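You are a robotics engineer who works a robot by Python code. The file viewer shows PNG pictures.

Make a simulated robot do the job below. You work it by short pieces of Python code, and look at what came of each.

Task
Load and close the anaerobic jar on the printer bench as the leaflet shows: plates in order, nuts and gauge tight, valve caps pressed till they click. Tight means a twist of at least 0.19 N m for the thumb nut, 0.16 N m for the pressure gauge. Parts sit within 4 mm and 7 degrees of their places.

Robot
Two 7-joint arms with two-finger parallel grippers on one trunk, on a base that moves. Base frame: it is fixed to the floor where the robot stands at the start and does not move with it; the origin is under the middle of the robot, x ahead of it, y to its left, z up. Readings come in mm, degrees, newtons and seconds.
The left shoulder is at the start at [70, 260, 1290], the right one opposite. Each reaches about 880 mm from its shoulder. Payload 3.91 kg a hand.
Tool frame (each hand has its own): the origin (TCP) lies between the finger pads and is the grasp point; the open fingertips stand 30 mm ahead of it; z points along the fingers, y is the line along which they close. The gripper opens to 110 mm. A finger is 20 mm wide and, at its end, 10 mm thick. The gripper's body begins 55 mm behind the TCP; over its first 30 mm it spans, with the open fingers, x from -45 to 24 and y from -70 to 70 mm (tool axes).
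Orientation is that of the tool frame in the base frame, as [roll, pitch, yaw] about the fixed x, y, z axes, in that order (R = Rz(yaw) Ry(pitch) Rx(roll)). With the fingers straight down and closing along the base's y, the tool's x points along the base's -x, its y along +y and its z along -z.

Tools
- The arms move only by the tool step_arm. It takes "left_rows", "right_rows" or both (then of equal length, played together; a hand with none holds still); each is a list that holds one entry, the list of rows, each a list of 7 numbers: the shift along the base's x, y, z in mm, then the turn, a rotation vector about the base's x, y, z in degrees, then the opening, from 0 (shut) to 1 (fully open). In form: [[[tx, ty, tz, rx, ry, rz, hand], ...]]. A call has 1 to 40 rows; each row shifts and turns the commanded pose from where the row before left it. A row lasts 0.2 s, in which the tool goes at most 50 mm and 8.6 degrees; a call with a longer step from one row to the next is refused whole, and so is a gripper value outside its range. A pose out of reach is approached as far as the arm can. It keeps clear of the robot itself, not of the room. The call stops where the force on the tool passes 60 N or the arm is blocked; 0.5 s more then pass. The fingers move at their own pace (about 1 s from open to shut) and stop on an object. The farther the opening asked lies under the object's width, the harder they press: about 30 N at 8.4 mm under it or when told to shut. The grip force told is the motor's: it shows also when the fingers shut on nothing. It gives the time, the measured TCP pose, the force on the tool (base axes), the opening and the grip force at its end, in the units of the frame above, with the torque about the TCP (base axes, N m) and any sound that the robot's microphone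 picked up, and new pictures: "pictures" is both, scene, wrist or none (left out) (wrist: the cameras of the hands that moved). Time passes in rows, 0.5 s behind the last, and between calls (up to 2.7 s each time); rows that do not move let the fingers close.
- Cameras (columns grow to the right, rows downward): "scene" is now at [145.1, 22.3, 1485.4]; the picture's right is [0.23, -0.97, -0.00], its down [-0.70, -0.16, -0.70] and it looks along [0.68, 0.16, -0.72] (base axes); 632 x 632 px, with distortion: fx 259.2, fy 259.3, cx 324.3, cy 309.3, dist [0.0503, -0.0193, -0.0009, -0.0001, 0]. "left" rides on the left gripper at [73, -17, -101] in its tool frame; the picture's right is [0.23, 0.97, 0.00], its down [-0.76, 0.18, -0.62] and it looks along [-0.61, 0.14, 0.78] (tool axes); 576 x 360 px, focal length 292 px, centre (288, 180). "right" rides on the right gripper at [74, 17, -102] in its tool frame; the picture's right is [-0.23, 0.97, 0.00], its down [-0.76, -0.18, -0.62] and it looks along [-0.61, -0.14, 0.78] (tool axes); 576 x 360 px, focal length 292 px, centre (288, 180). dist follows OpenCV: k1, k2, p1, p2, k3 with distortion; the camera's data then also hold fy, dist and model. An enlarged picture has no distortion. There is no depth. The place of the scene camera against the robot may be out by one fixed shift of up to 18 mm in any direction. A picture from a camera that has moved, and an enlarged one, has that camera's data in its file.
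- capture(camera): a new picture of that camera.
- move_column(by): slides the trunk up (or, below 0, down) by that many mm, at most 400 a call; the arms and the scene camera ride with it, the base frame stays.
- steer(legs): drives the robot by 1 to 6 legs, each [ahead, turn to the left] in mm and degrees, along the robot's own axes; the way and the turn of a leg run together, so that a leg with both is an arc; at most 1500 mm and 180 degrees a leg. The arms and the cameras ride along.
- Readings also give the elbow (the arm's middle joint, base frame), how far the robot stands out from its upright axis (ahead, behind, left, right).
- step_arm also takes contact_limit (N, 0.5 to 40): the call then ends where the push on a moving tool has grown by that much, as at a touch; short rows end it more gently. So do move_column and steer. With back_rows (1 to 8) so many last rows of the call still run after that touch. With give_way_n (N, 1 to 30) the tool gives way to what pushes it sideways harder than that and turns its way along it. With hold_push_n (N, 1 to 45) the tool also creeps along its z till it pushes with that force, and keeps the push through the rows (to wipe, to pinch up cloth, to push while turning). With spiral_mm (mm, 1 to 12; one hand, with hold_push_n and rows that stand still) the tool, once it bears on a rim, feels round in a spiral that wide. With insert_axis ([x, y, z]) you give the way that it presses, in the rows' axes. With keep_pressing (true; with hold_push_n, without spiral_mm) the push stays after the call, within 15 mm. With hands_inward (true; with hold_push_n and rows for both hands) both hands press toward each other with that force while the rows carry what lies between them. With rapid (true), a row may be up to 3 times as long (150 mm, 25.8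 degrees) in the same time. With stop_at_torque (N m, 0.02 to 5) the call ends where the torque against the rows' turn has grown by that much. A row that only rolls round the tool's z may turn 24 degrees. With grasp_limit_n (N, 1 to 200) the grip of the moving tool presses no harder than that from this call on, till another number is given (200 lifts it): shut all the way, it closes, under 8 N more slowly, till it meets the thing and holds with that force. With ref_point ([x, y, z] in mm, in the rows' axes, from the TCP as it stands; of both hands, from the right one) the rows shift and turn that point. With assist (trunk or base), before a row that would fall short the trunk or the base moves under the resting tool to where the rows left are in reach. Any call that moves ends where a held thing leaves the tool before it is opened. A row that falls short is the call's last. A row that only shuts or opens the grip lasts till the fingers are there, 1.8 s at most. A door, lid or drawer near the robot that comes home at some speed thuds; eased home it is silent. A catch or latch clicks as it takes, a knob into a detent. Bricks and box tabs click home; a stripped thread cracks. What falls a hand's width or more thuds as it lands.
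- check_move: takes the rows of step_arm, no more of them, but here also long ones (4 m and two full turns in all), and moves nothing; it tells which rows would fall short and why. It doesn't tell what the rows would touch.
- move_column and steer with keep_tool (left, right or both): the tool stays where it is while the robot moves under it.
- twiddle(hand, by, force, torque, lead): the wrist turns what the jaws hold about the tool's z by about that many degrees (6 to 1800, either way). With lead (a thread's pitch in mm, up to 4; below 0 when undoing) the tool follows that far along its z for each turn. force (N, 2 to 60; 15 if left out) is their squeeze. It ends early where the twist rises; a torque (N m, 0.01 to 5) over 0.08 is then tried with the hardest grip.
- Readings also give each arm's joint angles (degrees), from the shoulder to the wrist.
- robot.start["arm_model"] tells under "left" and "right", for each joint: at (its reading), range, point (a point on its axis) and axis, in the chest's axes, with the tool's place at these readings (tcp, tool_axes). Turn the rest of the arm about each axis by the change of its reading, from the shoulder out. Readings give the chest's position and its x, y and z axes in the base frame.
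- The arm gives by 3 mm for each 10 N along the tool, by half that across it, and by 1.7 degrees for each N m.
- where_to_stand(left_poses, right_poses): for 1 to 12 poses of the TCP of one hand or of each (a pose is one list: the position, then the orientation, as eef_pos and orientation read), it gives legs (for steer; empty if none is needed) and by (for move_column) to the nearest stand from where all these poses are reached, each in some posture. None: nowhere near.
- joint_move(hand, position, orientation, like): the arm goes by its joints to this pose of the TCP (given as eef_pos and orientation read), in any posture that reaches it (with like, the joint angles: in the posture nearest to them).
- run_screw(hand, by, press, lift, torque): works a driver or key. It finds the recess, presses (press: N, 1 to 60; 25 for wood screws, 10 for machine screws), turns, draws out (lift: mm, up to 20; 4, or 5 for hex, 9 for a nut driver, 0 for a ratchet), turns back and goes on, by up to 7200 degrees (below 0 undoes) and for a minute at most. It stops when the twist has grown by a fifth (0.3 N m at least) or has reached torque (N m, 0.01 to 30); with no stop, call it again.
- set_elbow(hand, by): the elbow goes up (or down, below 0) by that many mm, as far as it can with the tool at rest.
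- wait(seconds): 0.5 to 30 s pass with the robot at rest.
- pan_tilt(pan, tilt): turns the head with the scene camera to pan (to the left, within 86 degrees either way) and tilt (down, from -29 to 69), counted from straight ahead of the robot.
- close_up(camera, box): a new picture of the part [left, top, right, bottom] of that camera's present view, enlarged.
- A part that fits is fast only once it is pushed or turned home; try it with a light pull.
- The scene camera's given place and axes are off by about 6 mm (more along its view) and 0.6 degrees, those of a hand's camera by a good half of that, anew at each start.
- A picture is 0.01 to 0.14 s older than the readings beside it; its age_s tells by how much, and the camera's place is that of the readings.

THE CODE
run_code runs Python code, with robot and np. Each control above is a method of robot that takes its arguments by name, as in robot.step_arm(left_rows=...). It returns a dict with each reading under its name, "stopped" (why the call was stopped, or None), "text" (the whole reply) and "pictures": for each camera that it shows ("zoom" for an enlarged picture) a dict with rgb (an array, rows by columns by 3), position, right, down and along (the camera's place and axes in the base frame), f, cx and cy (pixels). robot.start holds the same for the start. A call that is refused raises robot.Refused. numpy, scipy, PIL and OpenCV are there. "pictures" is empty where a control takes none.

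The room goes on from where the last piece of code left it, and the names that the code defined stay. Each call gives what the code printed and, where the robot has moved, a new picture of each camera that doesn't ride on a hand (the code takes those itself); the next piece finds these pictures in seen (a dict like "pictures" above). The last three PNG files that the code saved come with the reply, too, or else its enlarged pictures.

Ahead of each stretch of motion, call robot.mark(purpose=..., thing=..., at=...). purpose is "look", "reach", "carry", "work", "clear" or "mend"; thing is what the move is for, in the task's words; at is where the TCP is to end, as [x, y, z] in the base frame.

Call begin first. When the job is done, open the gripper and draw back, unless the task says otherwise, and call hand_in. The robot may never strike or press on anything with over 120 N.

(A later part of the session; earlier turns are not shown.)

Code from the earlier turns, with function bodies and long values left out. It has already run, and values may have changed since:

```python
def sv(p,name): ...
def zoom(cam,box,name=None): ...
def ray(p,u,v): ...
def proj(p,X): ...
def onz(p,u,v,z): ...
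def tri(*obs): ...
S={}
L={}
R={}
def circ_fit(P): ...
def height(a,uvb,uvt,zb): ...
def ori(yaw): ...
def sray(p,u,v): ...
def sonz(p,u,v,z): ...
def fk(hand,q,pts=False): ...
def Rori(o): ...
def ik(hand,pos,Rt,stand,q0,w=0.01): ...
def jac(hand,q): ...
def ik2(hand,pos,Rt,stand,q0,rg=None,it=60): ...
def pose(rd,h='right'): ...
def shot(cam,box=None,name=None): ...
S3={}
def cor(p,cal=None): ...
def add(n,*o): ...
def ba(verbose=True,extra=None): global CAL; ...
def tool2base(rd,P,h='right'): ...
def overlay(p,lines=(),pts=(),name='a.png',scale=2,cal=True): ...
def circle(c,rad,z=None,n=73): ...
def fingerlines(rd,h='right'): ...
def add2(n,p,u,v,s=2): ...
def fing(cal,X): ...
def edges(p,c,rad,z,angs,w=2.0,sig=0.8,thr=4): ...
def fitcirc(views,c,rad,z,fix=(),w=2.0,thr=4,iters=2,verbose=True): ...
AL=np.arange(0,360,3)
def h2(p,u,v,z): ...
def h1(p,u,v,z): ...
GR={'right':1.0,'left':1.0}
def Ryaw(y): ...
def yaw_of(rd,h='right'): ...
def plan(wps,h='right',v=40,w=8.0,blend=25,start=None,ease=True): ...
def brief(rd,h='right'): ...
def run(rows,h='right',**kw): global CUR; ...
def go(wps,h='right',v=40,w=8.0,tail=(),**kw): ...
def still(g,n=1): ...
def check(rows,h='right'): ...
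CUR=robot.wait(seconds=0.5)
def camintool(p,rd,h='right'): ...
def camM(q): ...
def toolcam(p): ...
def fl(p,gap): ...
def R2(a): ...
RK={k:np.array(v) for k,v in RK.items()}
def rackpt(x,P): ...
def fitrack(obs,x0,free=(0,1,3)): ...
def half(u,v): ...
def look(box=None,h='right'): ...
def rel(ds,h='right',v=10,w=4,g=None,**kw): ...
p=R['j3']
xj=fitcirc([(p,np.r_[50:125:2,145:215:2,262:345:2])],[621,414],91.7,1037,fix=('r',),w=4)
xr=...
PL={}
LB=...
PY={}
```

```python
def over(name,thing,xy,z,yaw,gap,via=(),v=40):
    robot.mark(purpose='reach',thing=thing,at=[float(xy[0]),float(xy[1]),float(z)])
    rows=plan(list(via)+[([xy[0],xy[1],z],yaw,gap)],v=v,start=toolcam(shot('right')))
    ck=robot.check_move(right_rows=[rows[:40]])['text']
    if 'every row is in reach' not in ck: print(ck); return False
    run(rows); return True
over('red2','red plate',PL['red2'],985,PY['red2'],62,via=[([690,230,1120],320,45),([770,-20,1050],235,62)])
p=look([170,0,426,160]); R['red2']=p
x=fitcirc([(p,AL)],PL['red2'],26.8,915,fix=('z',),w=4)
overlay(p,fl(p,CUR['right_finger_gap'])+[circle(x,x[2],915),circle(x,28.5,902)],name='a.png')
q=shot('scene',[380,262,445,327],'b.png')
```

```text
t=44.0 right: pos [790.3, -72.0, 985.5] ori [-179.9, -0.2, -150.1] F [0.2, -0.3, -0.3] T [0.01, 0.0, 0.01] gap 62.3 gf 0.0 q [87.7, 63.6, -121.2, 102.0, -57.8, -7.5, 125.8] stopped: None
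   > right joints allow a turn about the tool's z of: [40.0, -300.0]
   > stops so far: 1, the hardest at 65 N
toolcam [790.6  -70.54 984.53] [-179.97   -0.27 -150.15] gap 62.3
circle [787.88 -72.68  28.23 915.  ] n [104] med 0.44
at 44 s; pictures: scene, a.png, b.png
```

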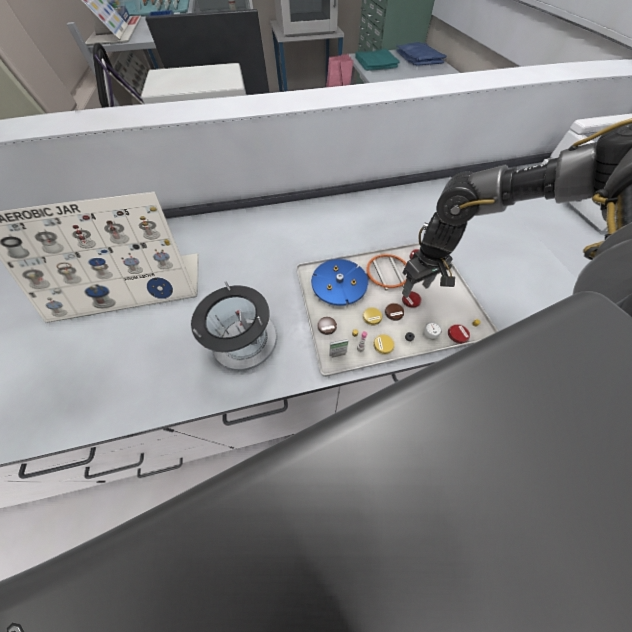

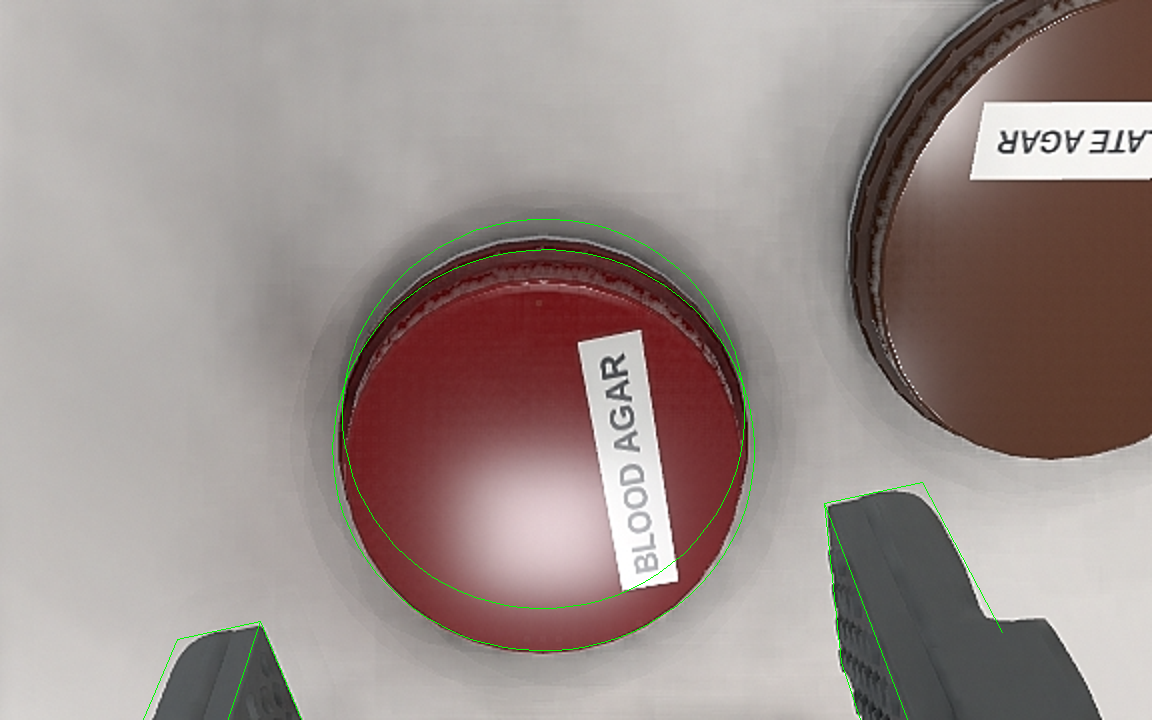

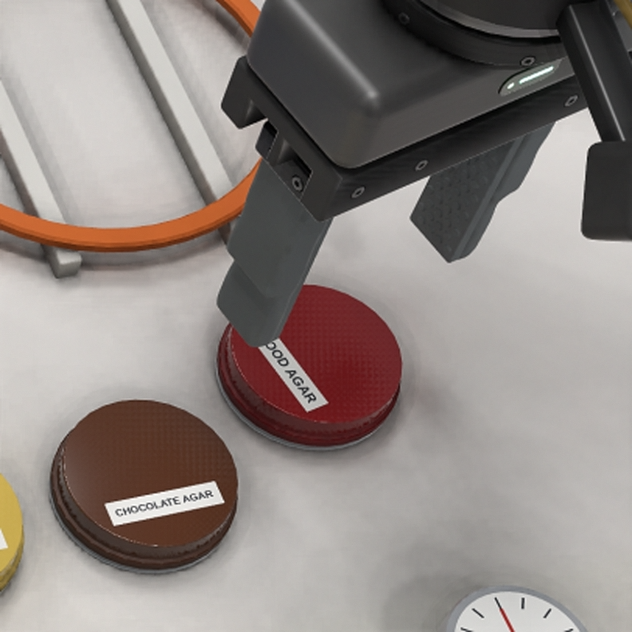

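```python
p=R['red2']; yw=PY['red2']
farh=lambda yw:np.arange(yw+180-85,yw+180+85,3); nearh=lambda yw:np.arange(yw-60,yw+60,3)
x=fitcirc([(p,farh(yw))],[789,-72],27,915,fix=('z',),w=2)
x=fitcirc([(p,farh(yw))],x,26.8,915,fix=('r',),w=1.5)
x3=fitcirc([(p,farh(yw)),(q,np.r_[-120:60:3])],x,27,915,w=2)
overlay(shot('right',[235,45,350,150]),[circle(x3,x3[2],x3[3]),circle(x3,28.5,902),circle(x3,28.5,908)],name='a.png')
qq=shot('scene',[397,285,429,317]); overlay(qq,[circle(x3,x3[2],x3[3]),circle(x3,28.5,902)],name='b.png',scale=1)
```

```text
circle [789.54 -72.3   26.84 915.  ] n [57] med 0.05
circle [789.47 -72.33  26.8  915.19] n [57] med 0.05
circle [788.47 -72.71  26.97 916.42] n [57, 41] med 0.11
at 44 s; pictures: a.png, b.png
```

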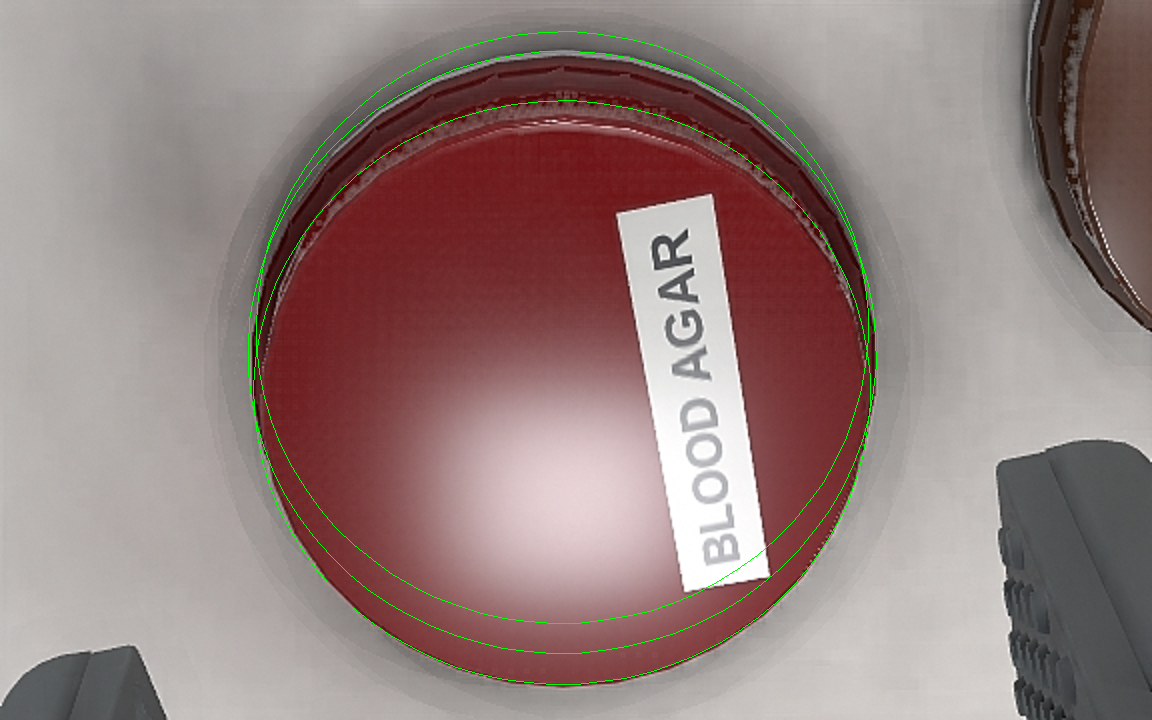

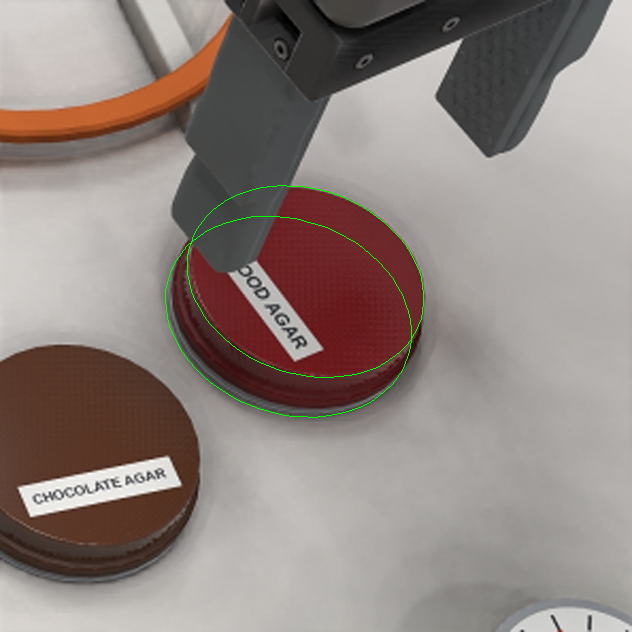

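```python
JR=np.array([620.4,413.7]); RACKOFF=np.array([1.0,0.56]); RA=196.7
PC=JR+RACKOFF+R2(RA)@[0,-17.8]; print(PC)
def descend(p,xyz,yaw=None,h='right',lim=5,gap=None):
    t,Rm=toolcam(p); d=np.array(xyz)-t
    Rt=Ryaw(yaw) if yaw is not None else Ryaw(np.degrees(np.arctan2(Rm[1,0],Rm[0,0])))
    rows=plan([(t+d*[1,1,0.35],Rt,gap),(xyz,Rt,gap)],h,v=8,start=(t,Rm))
    return run(rows,h,contact_limit=lim)
def grip(force,h='right'):
    return run(still(0,1)+still(0,1),h,grasp_limit_n=force)
robot.mark(purpose='reach',thing='red plate',at=[789.5,-72.3,938])
descend(R['red2'],[789.5,-72.3,938],PY['red2'])
if not CUR['stopped']:
    grip(12)
p=look([150,40,470,240]); overlay(p,fl(p,CUR['right_finger_gap']),name='a.png')
qq=shot('scene',[390,275,440,325],'b.png')
```

```text
[616.28 431.31]
t=46.4 right: pos [788.2, -72.5, 938.4] ori [-179.6, 0.1, -150.5] F [0.4, 0.1, -0.3] T [-0.03, 0.0, 0.05] gap 62.3 gf 0.0 q [80.5, 61.1, -121.2, 97.1, -51.2, -9.4, 123.9] stopped: None
   > right joints allow a turn about the tool's z of: [50.0, -300.0]
   > stops so far: 1, the hardest at 65 N
t=47.9 right: pos [788.5, -72.4, 938.1] ori [-179.6, 0.1, -150.5] F [-0.7, -0.3, 0.6] T [-0.02, 0.01, 0.01] gap 55.3 gf 11.4 q [80.5, 61.0, -121.2, 96.9, -51.2, -9.3, 123.9] stopped: None
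   > right joints allow a turn about the tool's z of: [50.0, -300.0]
   > stops so far: 1, the hardest at 65 N
toolcam [790.42 -73.08 938.32] [-179.82    0.16 -150.77] gap 55.3
at 48 s; pictures: scene, a.png, b.png
```

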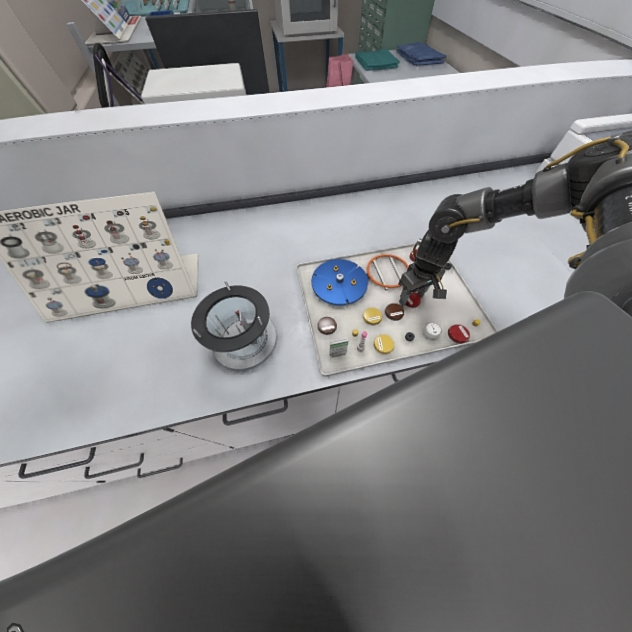

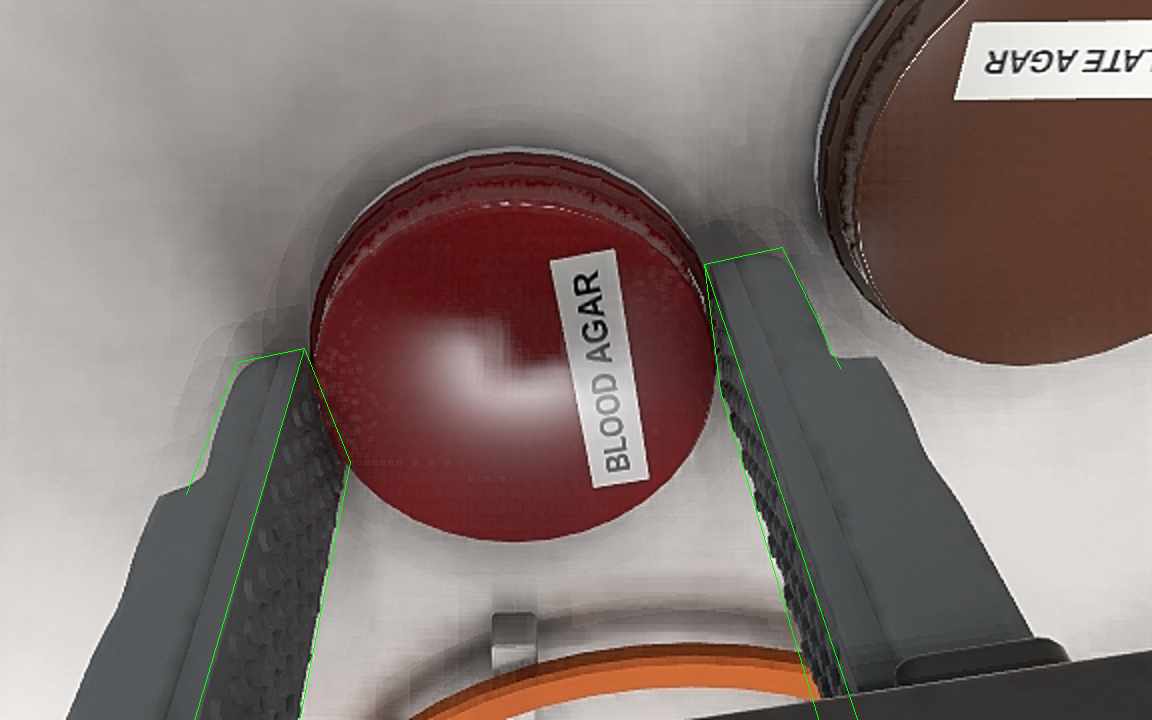

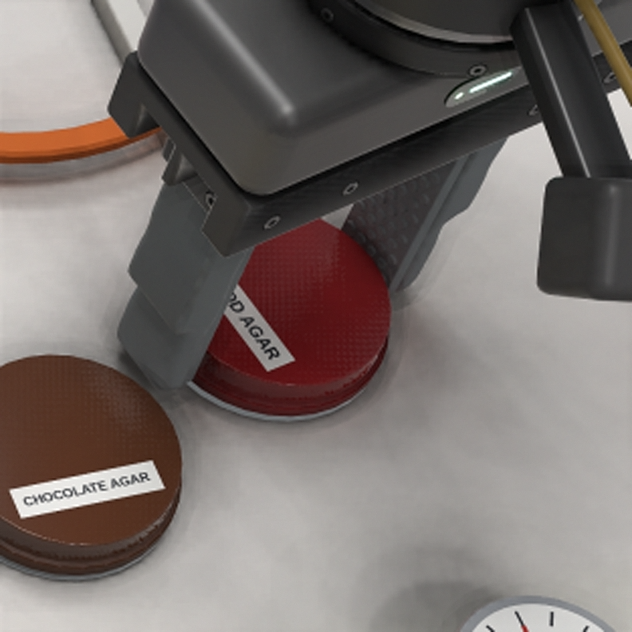

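```python
def carry(thing,wps,at,v=38,h='right'):
    robot.mark(purpose='carry',thing=thing,at=[float(a) for a in at])
    rows=plan(wps,h,v=v,start=toolcam(shot(h)))
    ck=robot.check_move(**{h+'_rows':[rows[:40]]})['text']
    if 'every row is in reach' not in ck: print(ck); return False
    run(rows,h); return True
t=toolcam(p)[0]
carry('red plate',[(t+[0,0,35],None,None),([760,50,1060],235,None),([660,320,1130],280,None),([*PC,1125],286.7,None),([*PC,1095],286.7,None)],[*PC,985])
p=look([120,0,440,200]); R['pl1']=p; t,Rm=toolcam(p)
xj=fitcirc([(p,np.r_[0:360:2])],JR,91.7,1036.7,fix=('r',),w=4)
xp=fitcirc([(p,np.r_[106.7-55:106.7+55:3])],t[:2],26.8,t[2]-23,fix=('r','z'),w=3)
xr=np.r_[xj[:2]+RACKOFF,xj[3]-123.7,RA]
overlay(p,[circle(xj,91.7,xj[3]),circle(xp,26.8,xp[3])],pts=rackpt(xr,list(RK.values())),name='a.png')
qq=shot('scene',[186,268,282,374],'b.png')
```

```text
t=52.2 right: pos [613.5, 432.7, 1094.2] ori [180.0, 0.0, -73.3] F [0.1, -0.3, -0.3] T [0.01, -0.02, -0.01] gap 55.3 gf 10.8 q [97.9, -11.0, -113.6, 75.9, -67.4, 13.5, 100.5] stopped: None
   > right joints allow a turn about the tool's z of: [80.0, -290.0]
   > stops so far: 1, the hardest at 65 N
toolcam [ 612.85  431.53 1094.07] [179.89   0.02 -73.41] gap 55.3
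circle [ 620.16  415.12   91.7  1036.68] n [33] med 0.06
circle [ 613.29  430.44   26.8  1071.07] n [37] med 0.06
at 52 s; pictures: scene, a.png, b.png
```

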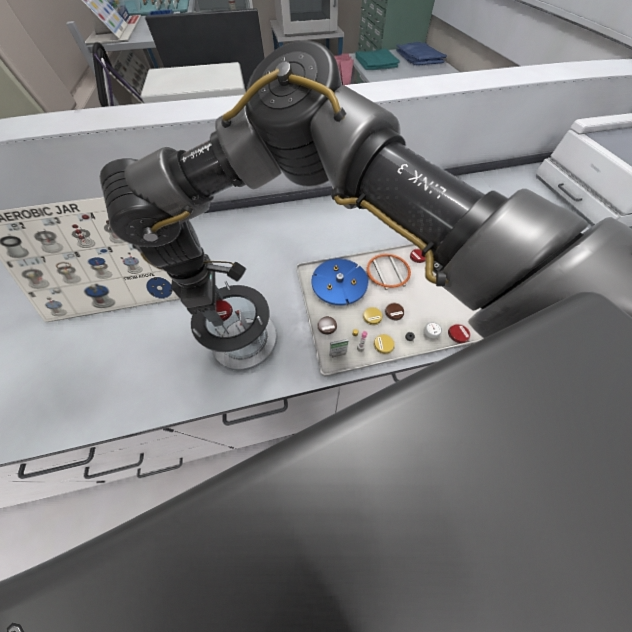

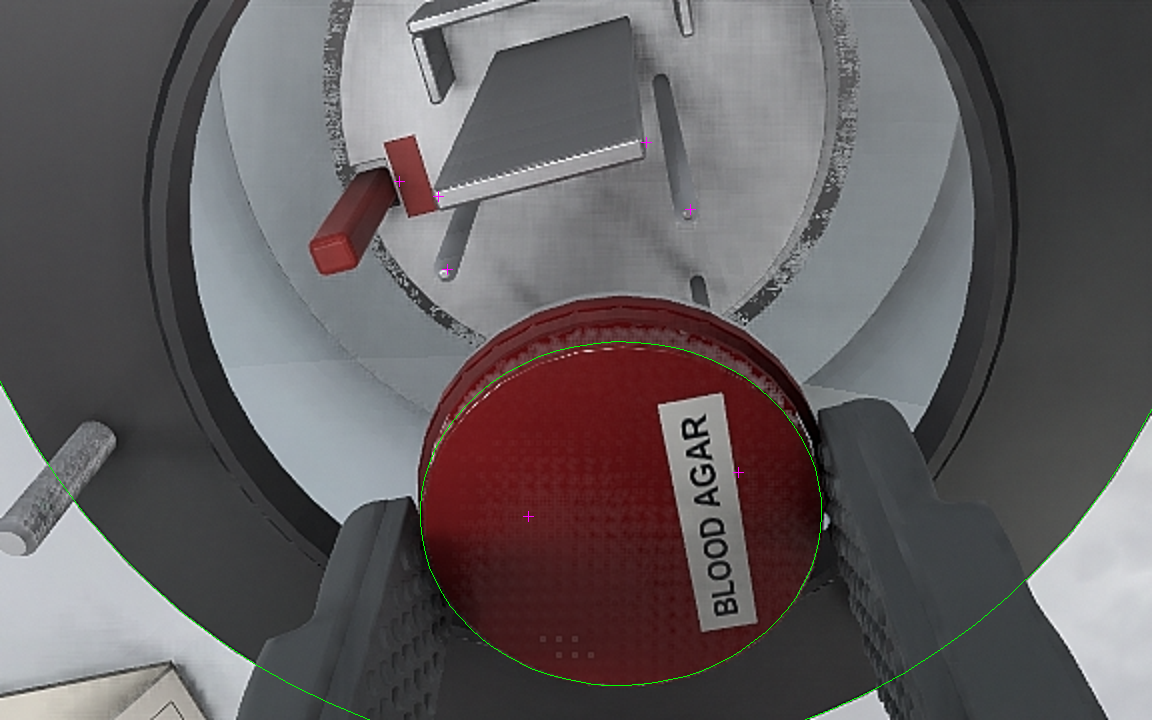

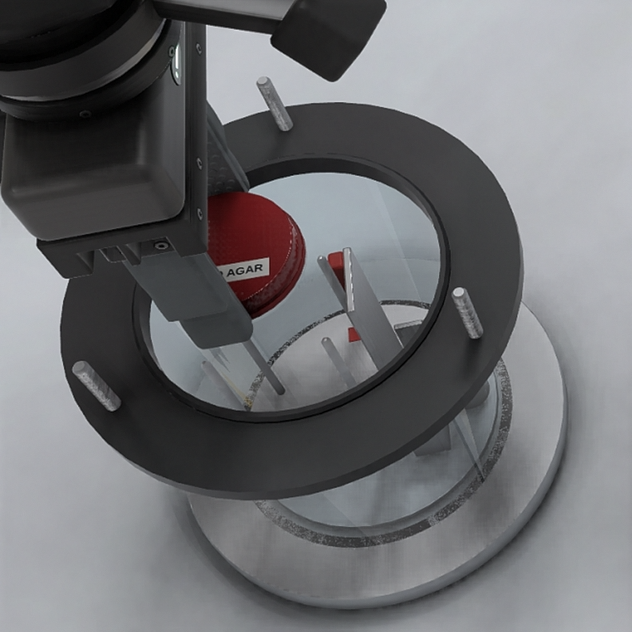

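```python
p=R['pl1']
xr=fitrack([(p,RK['r1'],half(444,273)),(p,RK['r4'],half(688,214)),(p,RK['hnear'],half(439,200)),(p,RK['hfar'],half(645,149)),(p,RK['r4']*[1,1,0],half(661,82))],xr,free=(0,1,3))
tg=rackpt(xr,[0,-17.8,0])[0]; d=tg[:2]-xp[:2]; print(tg,d)
t,Rm=toolcam(p); REF={'pic':p,'xr':xr.copy(),'xj':xj.copy()}
zt=xj[3]+3+2.5-55
rel([(d[0],d[1],-18,0.1),(d[0],d[1],zt-t[2],0.1)],v=5,contact_limit=4)
p=look([120,0,440,240]); sv(p,'a.png')
qq=shot('scene',[186,268,282,374],'b.png')
```

```text
rack [621.52 416.37 912.98 196.41] res [ 0.5 -0.3  0.3  0.1 -0.9  0.  -0.5 -0.3  1.2  1.1]
[616.5  433.45 912.98] [3.2  3.01]
t=57.3 right: pos [617.1, 437.3, 989.8] ori [180.0, -0.2, -72.9] F [0.0, -0.4, -0.5] T [0.02, 0.0, -0.01] gap 55.3 gf 10.8 q [85.9, -14.5, -120.4, 63.8, -61.7, 8.9, 93.6] stopped: None
   > right joints allow a turn about the tool's z of: [90.0, -280.0]
   > stops so far: 1, the hardest at 65 N
toolcam [616.84 436.8  989.25] [179.93  -0.15 -72.91] gap 55.3
at 57 s; pictures: scene, a.png, b.png
```

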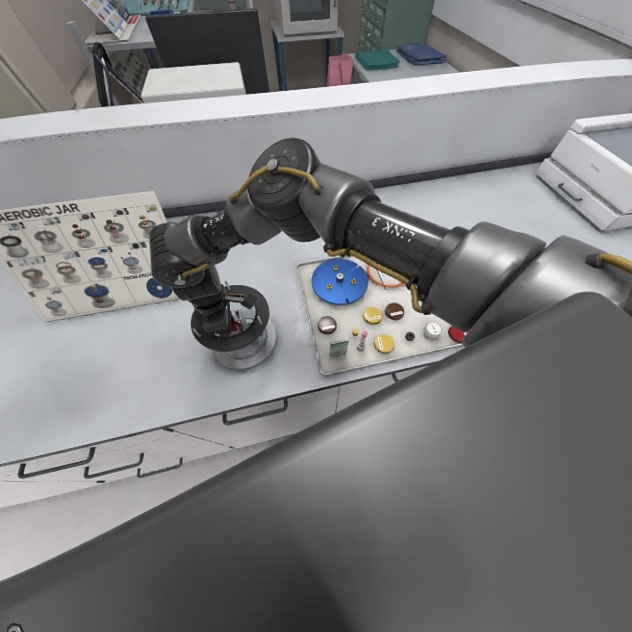

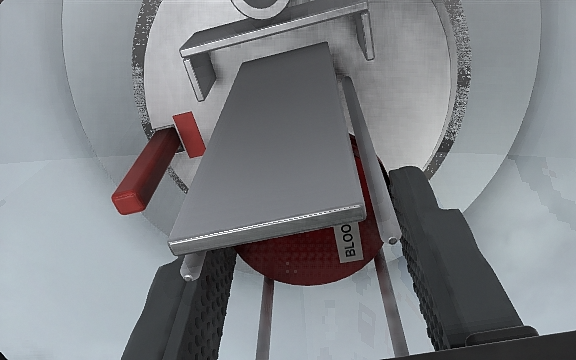

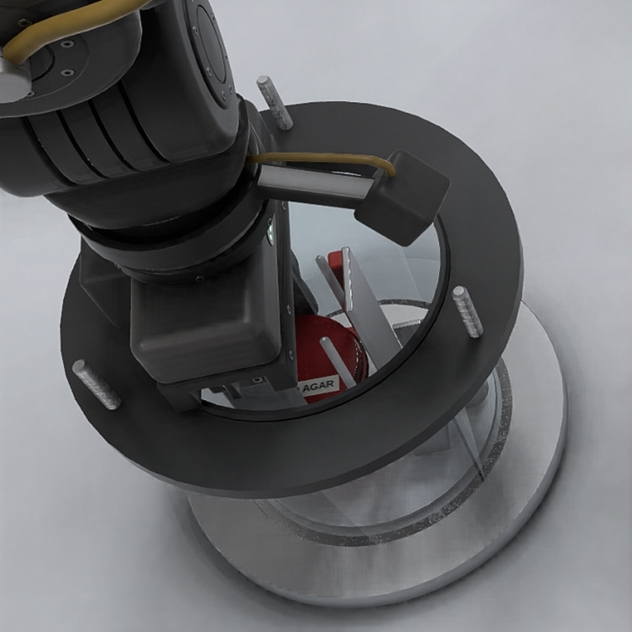

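```python
xr2=fitrack([(p,RK['r1'],(192,277)),(p,RK['r4'],(393,240)),(p,RK['hnear'],(171,247)),(p,RK['hfar'],(364,210)),(p,RK['hfar']*[1,1,0]+[0,1.3,0],(327,42)),(p,RK['hnear']*[1,1,0]+[0,1.3,0],(243,64))],xr,free=(0,1,2,3))
t,Rm=toolcam(p); d=rackpt(xr2,[0,-17.8,0])[0][:2]-(t[:2]+[0.4,-1.1]); print(d, 'fall',t[2]-36-xr2[2])
rel([(d[0],d[1],-2.5)],v=2,contact_limit=3)
run(still(62,1)+still(62,1))
p=look([120,0,440,240]); sv(p,'a.png')
qq=shot('scene',[186,268,282,374],'b.png')
```

```text
rack [621.2  417.84 915.01 197.01] res [-3.  -0.9  0.1 -1.9  0.1  1.3  0.1  0.1  1.5  0.6  0.3  0.5]
[-1.24 -0.84] fall 38.245250512277835
t=58.3 right: pos [616.9, 435.1, 988.6] ori [180.0, -0.1, -72.9] F [-0.5, 0.4, 1.5] T [0.01, 0.05, 0.01] gap 55.3 gf 10.9 q [85.8, -14.3, -120.4, 63.9, -61.6, 8.7, 93.6] stopped: stopped in row 3 (right hand): the force on the tool changed by as much as was asked; the commanded pose now lies on the row's line, as far along as the tool got
   > right joints allow a turn about the tool's z of: [90.0, -280.0]
   > stops so far: 1, the hardest at 65 N
   > stopped in row 3 (right hand): the force on the tool changed by as much as was asked; the commanded pose now lies on the row's line, as far along as the tool got
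t=59.5 right: pos [617.8, 435.6, 988.1] ori [180.0, 0.0, -72.8] F [-0.2, 0.0, 0.0] T [0.02, -0.05, 0.03] gap 61.6 gf 0.0 q [85.8, -14.2, -120.4, 64.0, -61.6, 8.6, 93.6] stopped: None
   > right joints allow a turn about the tool's z of: [90.0, -280.0]
   > stops so far: 1, the hardest at 65 N
toolcam [616.67 435.67 989.47] [179.87   0.03 -72.86] gap 61.6
at 60 s; pictures: scene, a.png, b.png
```

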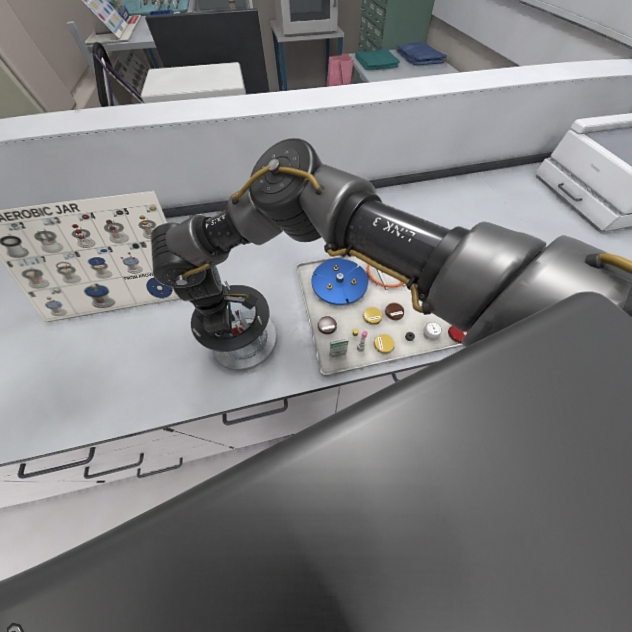

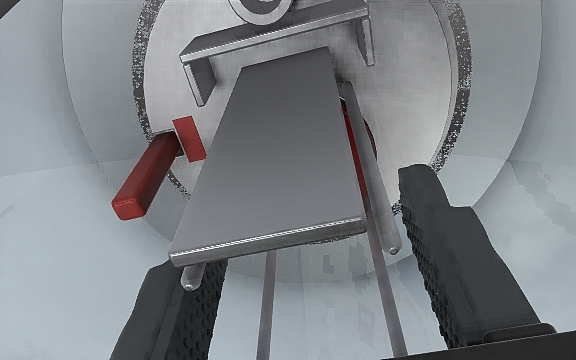

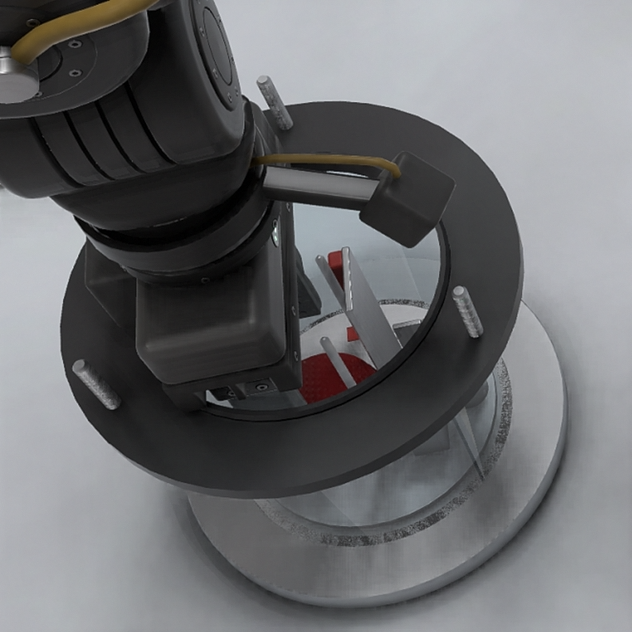

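```python
def outjar():
    t=toolcam(shot('right'))[0]
    return [(t+[0,0,25],None,None),([t[0],t[1],1105],None,None)]
def plate_look(n):
    p=look([170,0,426,160]); R[n]=p; t,Rm=toolcam(p)
    x=fitcirc([(p,farh(PY[n]))],PL[n],26.8,915,fix=('z','r'),w=6,iters=3)
    x=fitcirc([(p,farh(PY[n]))],x,26.8,915,fix=('r',),w=1.2)
    overlay(p,fl(p,CUR['right_finger_gap'])+[circle(x,x[2],x[3])],name='a.png',scale=1); return x
over('red3','red plate',PL['red3'],985,PY['red3'],64,via=outjar()+[([660,390,1125],282,64),([880,20,1050],230,64)],v=36)
x=plate_look('red3')
qq=shot('scene',[205,290,275,360]); 
SO=np.array([7,2.2])
overlay(qq,[circle(PC+SO+[0,1],26.8,912+13)],name='b.png')
```

```text
t=64.8 right: pos [975.6, -117.2, 984.5] ori [-179.7, -0.1, -147.6] F [-0.2, -0.1, -0.2] T [0.01, 0.0, -0.02] gap 64.8 gf 0.1 q [81.5, 43.9, -123.3, 38.4, -58.5, 24.9, 90.4] stopped: None
   > right joints allow a turn about the tool's z of: [110.0, -280.0]
   > stops so far: 1, the hardest at 65 N
toolcam [ 975.99 -116.71  984.62] [-179.72    0.06 -147.7 ] gap 64.8
circle [ 975.14 -115.6    26.8   915.  ] n [57] med 0.06
circle [ 974.69 -115.8    26.8   915.73] n [57] med 0.05
at 65 s; pictures: scene, a.png, b.png
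```

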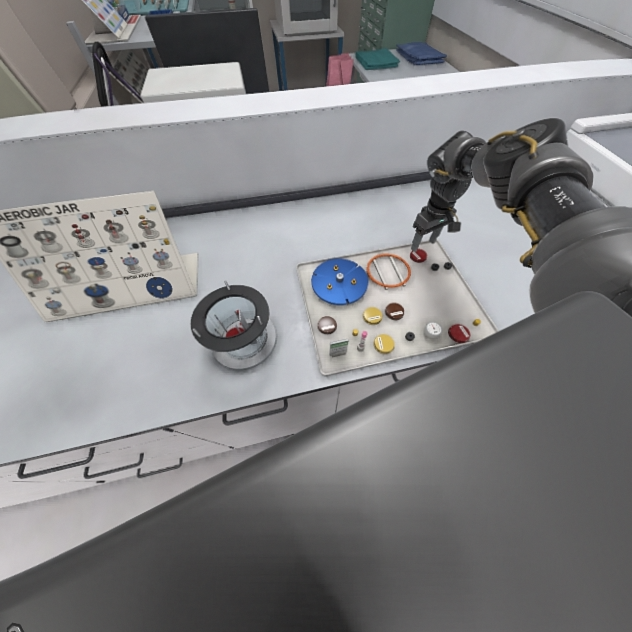

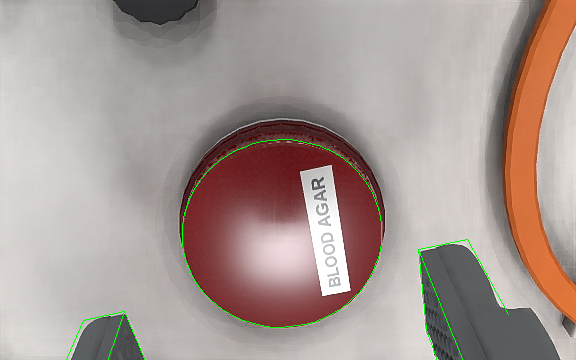

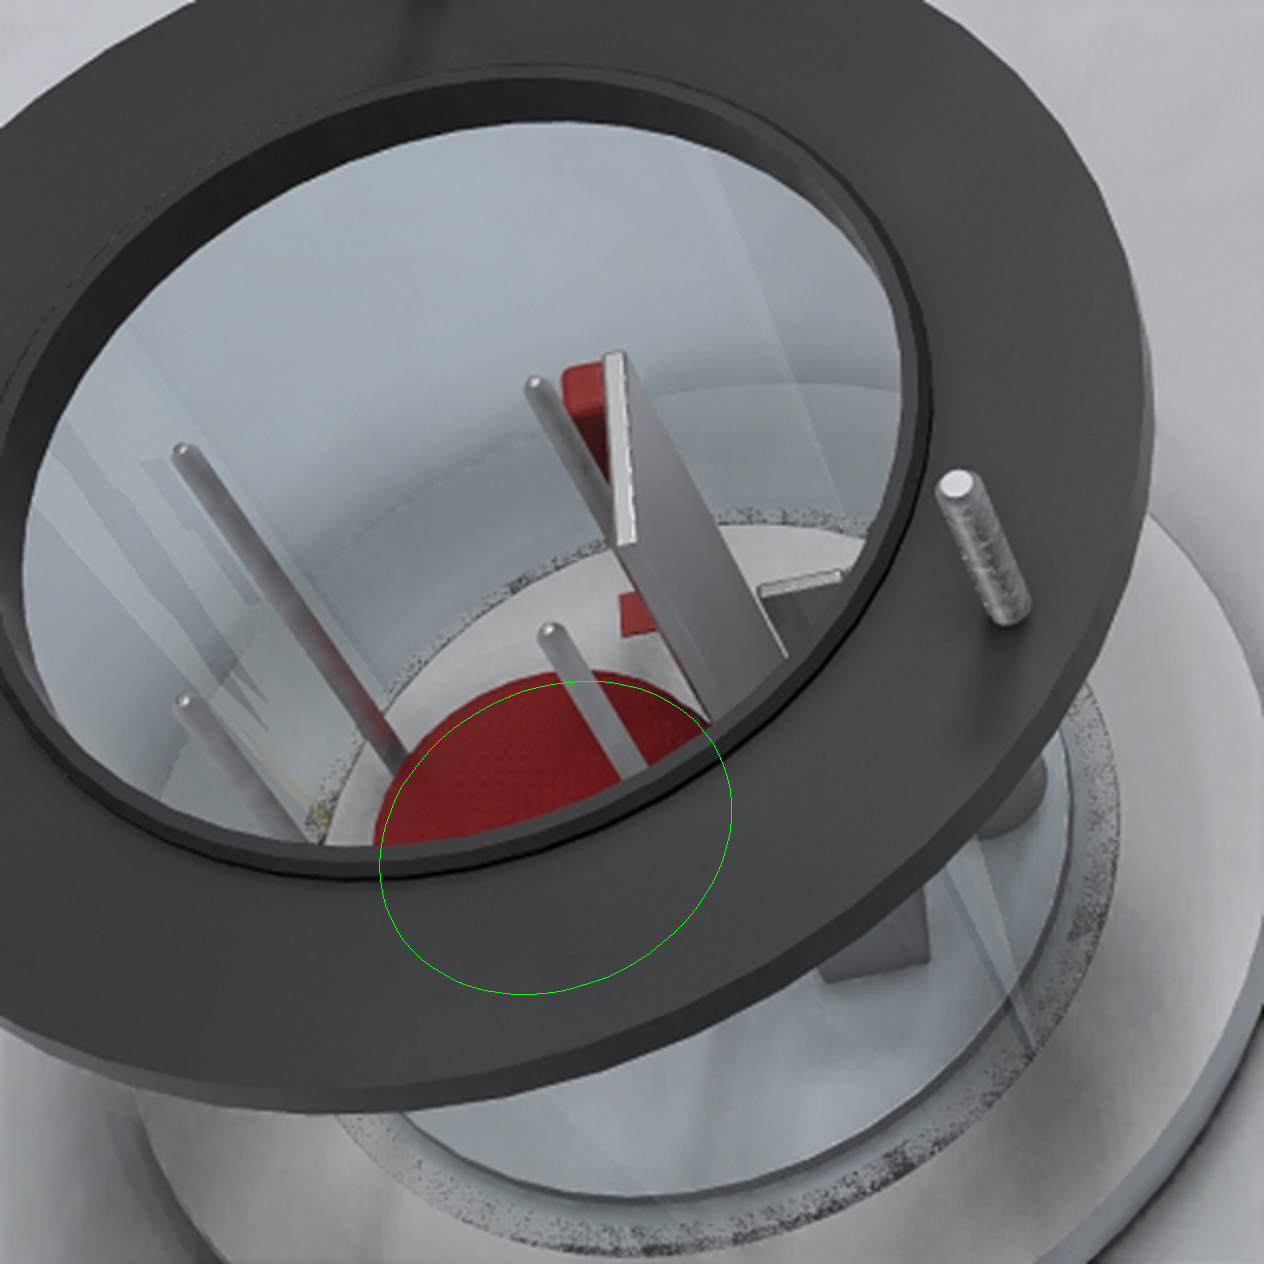

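```python
def take_plate(n,thing,x,depth=7):
    z=x[3]-depth+30; z=0.5*(z+915-depth+30)
    robot.mark(purpose='reach',thing=thing,at=[x[0],x[1],z])
    descend(R[n],[x[0],x[1],z],PY[n])
    if CUR['stopped']: return False
    grip(12); return 52<CUR['right_finger_gap']<58
def hover_look():
    p=look([120,0,440,200]); t,Rm=toolcam(p)
    xj=fitcirc([(p,np.r_[0:360:2])],JR+[0,1],91.7,1036.7,fix=('r','z'),w=5,iters=3)
    xl=fitcirc([(p,np.r_[-30:50:3,160:240:3])],xj,60,1039.3,fix=('z',),w=1.0,thr=2)
    xp=fitcirc([(p,np.r_[106.7-55:106.7+55:3])],t[:2],26.8,t[2]-23,fix=('r','z'),w=3)
    xr=np.r_[xj[:2]+REF['xr'][:2]-REF['xj'][:2],913,196.6]
    d=rackpt(xr,[0,-17.8,0])[0][:2]-xp[:2]; print('shift',d,'plate in hand',xp[:2]-t[:2])
    overlay(p,[circle(xj,91.7,xj[3]),circle(xp,26.8,xp[3])],pts=rackpt(xr,[RK[k] for k in('r1','r4','hfar','hnear')]),name='a.png')
    return p,d
PT_=PC+[0.5,2.0]
if take_plate('red3','red plate',x):
    t=toolcam(shot('right'))[0]
    carry('red plate',[(t+[0,0,35],None,None),([860,60,1060],235,None),([670,350,1130],280,None),([*PT_,1125],286.7,None),([*PT_,1095],286.7,None)],[*PT_,990])
    p,d=hover_look()
```

```text
t=67.3 right: pos [973.8, -118.6, 939.5] ori [179.7, 0.0, -147.2] F [-0.2, 0.5, 0.5] T [0.03, 0.02, 0.0] gap 64.8 gf 0.1 q [74.5, 39.0, -128.5, 29.3, -50.3, 32.6, 92.9] stopped: None
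   > right joints allow a turn about the tool's z of: [90.0, -280.0]
   > stops so far: 1, the hardest at 65 N
t=68.5 right: pos [973.6, -118.5, 937.6] ori [179.8, 0.0, -147.2] F [-0.3, 0.5, 1.0] T [0.02, 0.01, -0.04] gap 55.5 gf 11.1 q [74.4, 38.9, -128.5, 29.1, -50.2, 32.7, 92.9] stopped: None
   > right joints allow a turn about the tool's z of: [90.0, -280.0]
   > stops so far: 1, the hardest at 65 N
t=73.6 right: pos [615.6, 433.7, 1093.1] ori [-179.9, -0.2, -73.3] F [-0.1, 0.7, -0.1] T [-0.02, 0.02, 0.01] gap 55.5 gf 11.2 q [98.1, -11.3, -114.5, 75.1, -66.8, 14.2, 100.0] stopped: None
   > right joints allow a turn about the tool's z of: [80.0, -290.0]
   > stops so far: 1, the hardest at 65 N
toolcam [ 616.93  433.34 1092.64] [-179.95   -0.19  -73.26] gap 55.5
circle [ 621.08  416.15   91.7  1036.7 ] n [31] med 0.09
circle [ 620.77  416.52   59.95 1039.3 ] n [48] med 0.06
circle [ 617.03  434.99   26.8  1069.64] n [37] med 0.09
shift [ 0.33 -0.54] plate in hand [0.1  1.66]
at 74 s; pictures: scene, a.png
```

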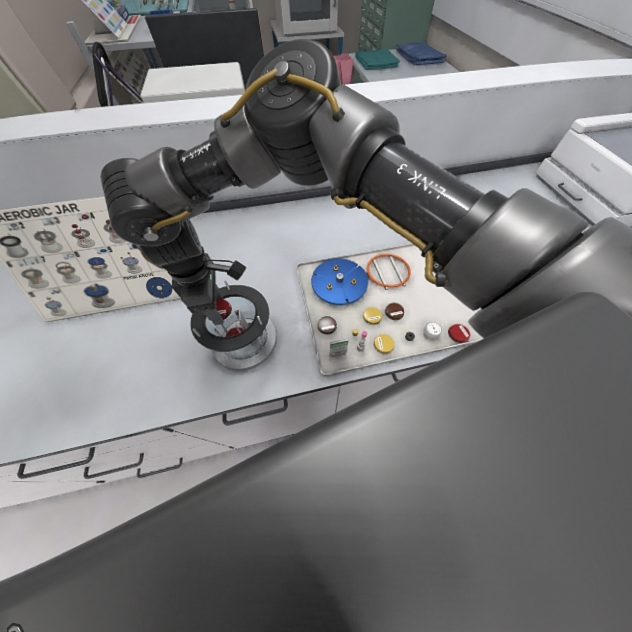

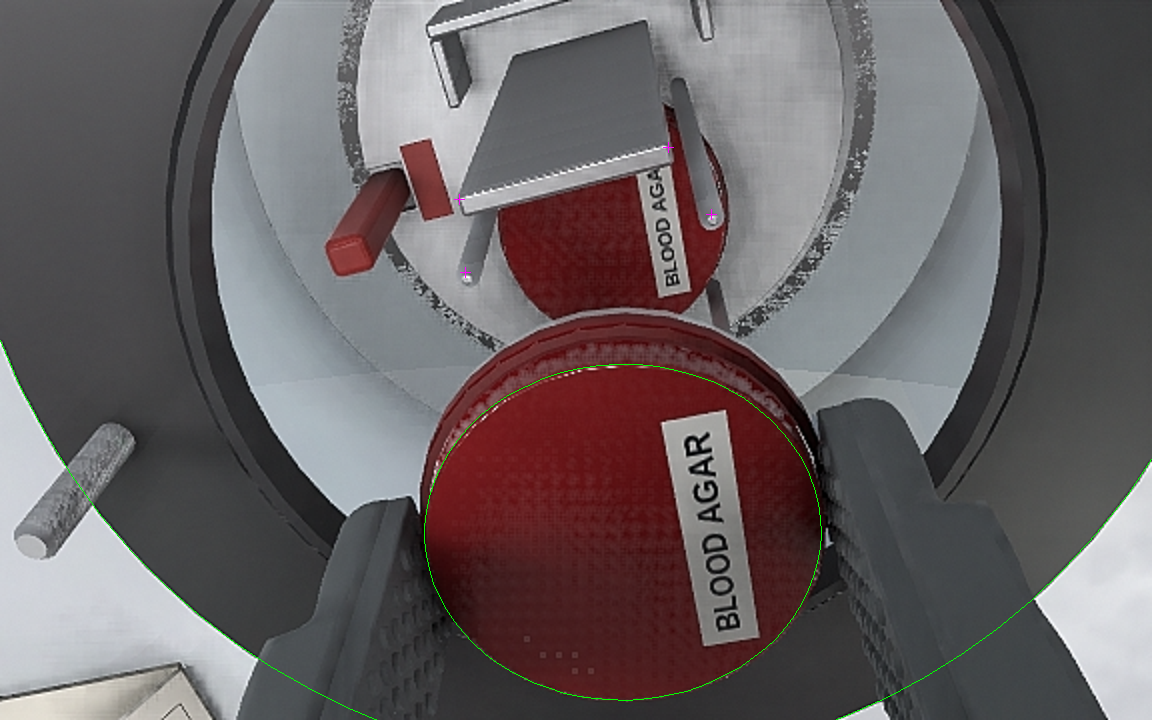

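```python
def lower_plate(p,d,zt,thing):
    t,Rm=toolcam(p); d=d+[-0.8,0]
    robot.mark(purpose='carry',thing=thing,at=[t[0]+d[0],t[1]+d[1],zt])
    rel([(d[0],d[1],-18),(d[0],d[1],zt-t[2])],v=5,contact_limit=3.5)
    q=look([120,0,440,240]); sv(q,'c.png'); return toolcam(q)[0]
def letgo(thing,gap,h='right'):
    robot.mark(purpose='clear',thing=thing,at=[float(a) for a in CUR[h+'_eef_pos']])
    run(still(gap,1),h)
t=lower_plate(p,d,990,'red plate')
if t[2]<993:
    letgo('red plate',62)
    over('red1','red plate',PL['red1'],990,PY['red1'],64,via=outjar()+[([650,380,1125],290,64),([720,50,1085],340,64),([690,-150,1020],372,64)],v=36)
    x=plate_look('red1')
    qq=shot('scene',[205,290,275,360]); overlay(qq,[circle(PC+SO+[0,1],26.8,913+26)],name='b.png',scale=1)
```

```text
t=78.5 right: pos [616.0, 433.7, 990.3] ori [-179.9, -0.2, -73.3] F [0.3, 0.3, 0.1] T [0.0, 0.01, 0.0] gap 55.4 gf 11.7 q [86.4, -14.1, -120.6, 65.2, -61.5, 8.7, 94.9] stopped: None
   > right joints allow a turn about the tool's z of: [90.0, -280.0]
   > stops so far: 1, the hardest at 65 N
toolcam [617.12 433.07 990.25] [179.93  -0.08 -73.37] gap 55.4
t=79.8 right: pos [616.3, 433.5, 990.8] ori [-179.9, -0.2, -73.2] F [0.1, 0.5, -0.9] T [0.0, 0.03, -0.03] gap 63.1 gf 0.0 q [86.5, -14.1, -120.5, 65.3, -61.6, 8.7, 94.9] stopped: None
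   > right joints allow a turn about the tool's z of: [90.0, -280.0]
   > stops so far: 1, the hardest at 65 N
t=85.1 right: pos [676.3, -191.6, 988.3] ori [-179.6, 0.0, 19.5] F [-0.4, -0.6, 0.5] T [0.01, 0.0, -0.02] gap 63.5 gf 0.0 q [94.6, 89.8, -130.5, 120.6, -57.7, -16.9, -54.6] stopped: None
   > right joints allow a turn about the tool's z of: [220.0, -110.0]
   > stops so far: 1, the hardest at 65 N
toolcam [ 675.12 -194.05  988.42] [-179.67    0.12   19.36] gap 63.5
circle [ 675.01 -195.3    26.8   915.  ] n [57] med 0.08
circle [ 675.64 -195.2    26.8   915.97] n [57] med 0.08
at 85 s; pictures: scene, c.png, a.png, b.png
```

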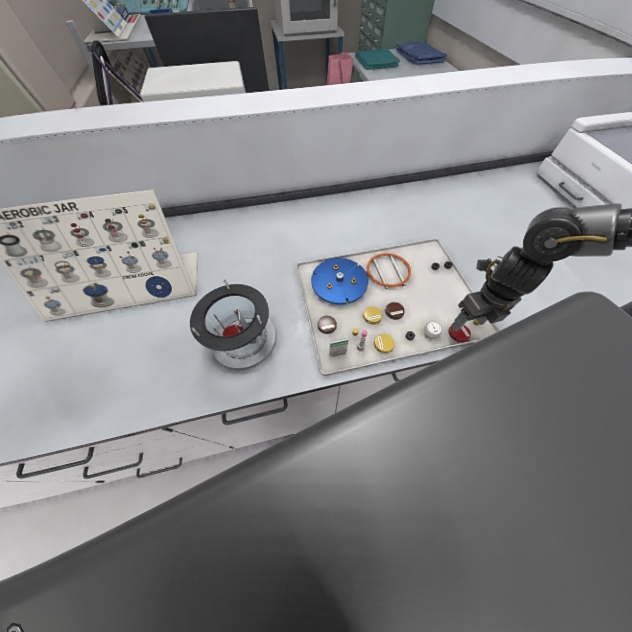

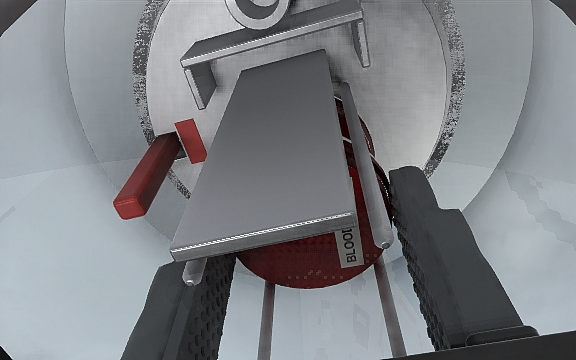

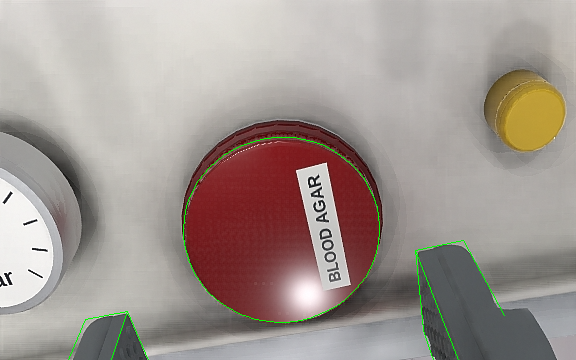

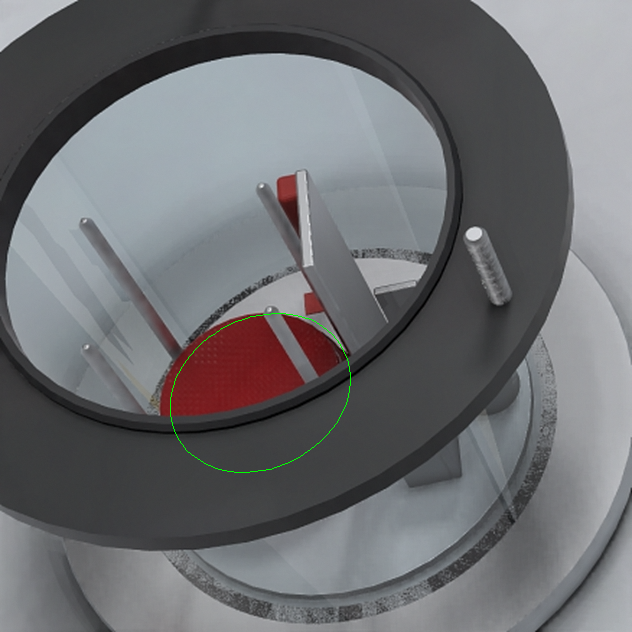

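```python
R['red1_full']=shot('right',[330,0,490,100])
if take_plate('red1','red plate',x):
    t=toolcam(shot('right'))[0]
    if carry('red plate',[(t+[3,5,35],None,None),([725,-60,1030],350,None),([720,120,1090],320,None),([655,350,1130],290,None),([*PT_,1125],286.7,None),([*PT_,1095],286.7,None)],[*PT_,990]):
        p,d=hover_look()
```

```text
t=87.7 right: pos [676.5, -192.9, 939.4] ori [-180.0, 0.1, 20.0] F [0.5, 0.3, -0.5] T [0.01, 0.05, -0.01] gap 63.5 gf 0.1 q [81.9, 84.4, -129.2, 114.8, -45.9, -18.6, -57.7] stopped: None
   > right joints allow a turn about the tool's z of: [230.0, -110.0]
   > stops so far: 1, the hardest at 65 N
t=88.6 right: pos [676.1, -193.0, 939.2] ori [179.9, -0.2, 20.1] F [-0.1, -0.4, -1.0] T [0.06, 0.02, 0.01] gap 55.4 gf 10.2 q [81.8, 84.6, -129.2, 115.0, -45.5, -19.0, -57.9] stopped: None
   > right joints allow a turn about the tool's z of: [230.0, -110.0]
   > stops so far: 1, the hardest at 65 N
t=93.2 right: pos [616.8, 434.6, 1094.7] ori [-180.0, 0.3, -73.3] F [0.4, -0.2, -1.0] T [0.0, 0.0, 0.01] gap 55.4 gf 9.5 q [97.8, -10.9, -113.0, 75.0, -67.8, 13.5, 99.5] stopped: None
   > right joints allow a turn about the tool's z of: [80.0, -290.0]
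   > stops so far: 1, the hardest at 65 N
toolcam [ 617.22  433.1  1095.31] [179.83   0.38 -73.51] gap 55.4
circle [ 621.65  417.38   91.7  1036.7 ] n [34] med 0.28
circle [ 621.61  415.75   60.61 1039.3 ] n [40] med 0.05
circle [ 617.    433.41   26.8  1072.31] n [37] med 0.15
shift [0.93 2.27] plate in hand [-0.22  0.31]
at 93 s; pictures: scene, a.png
```

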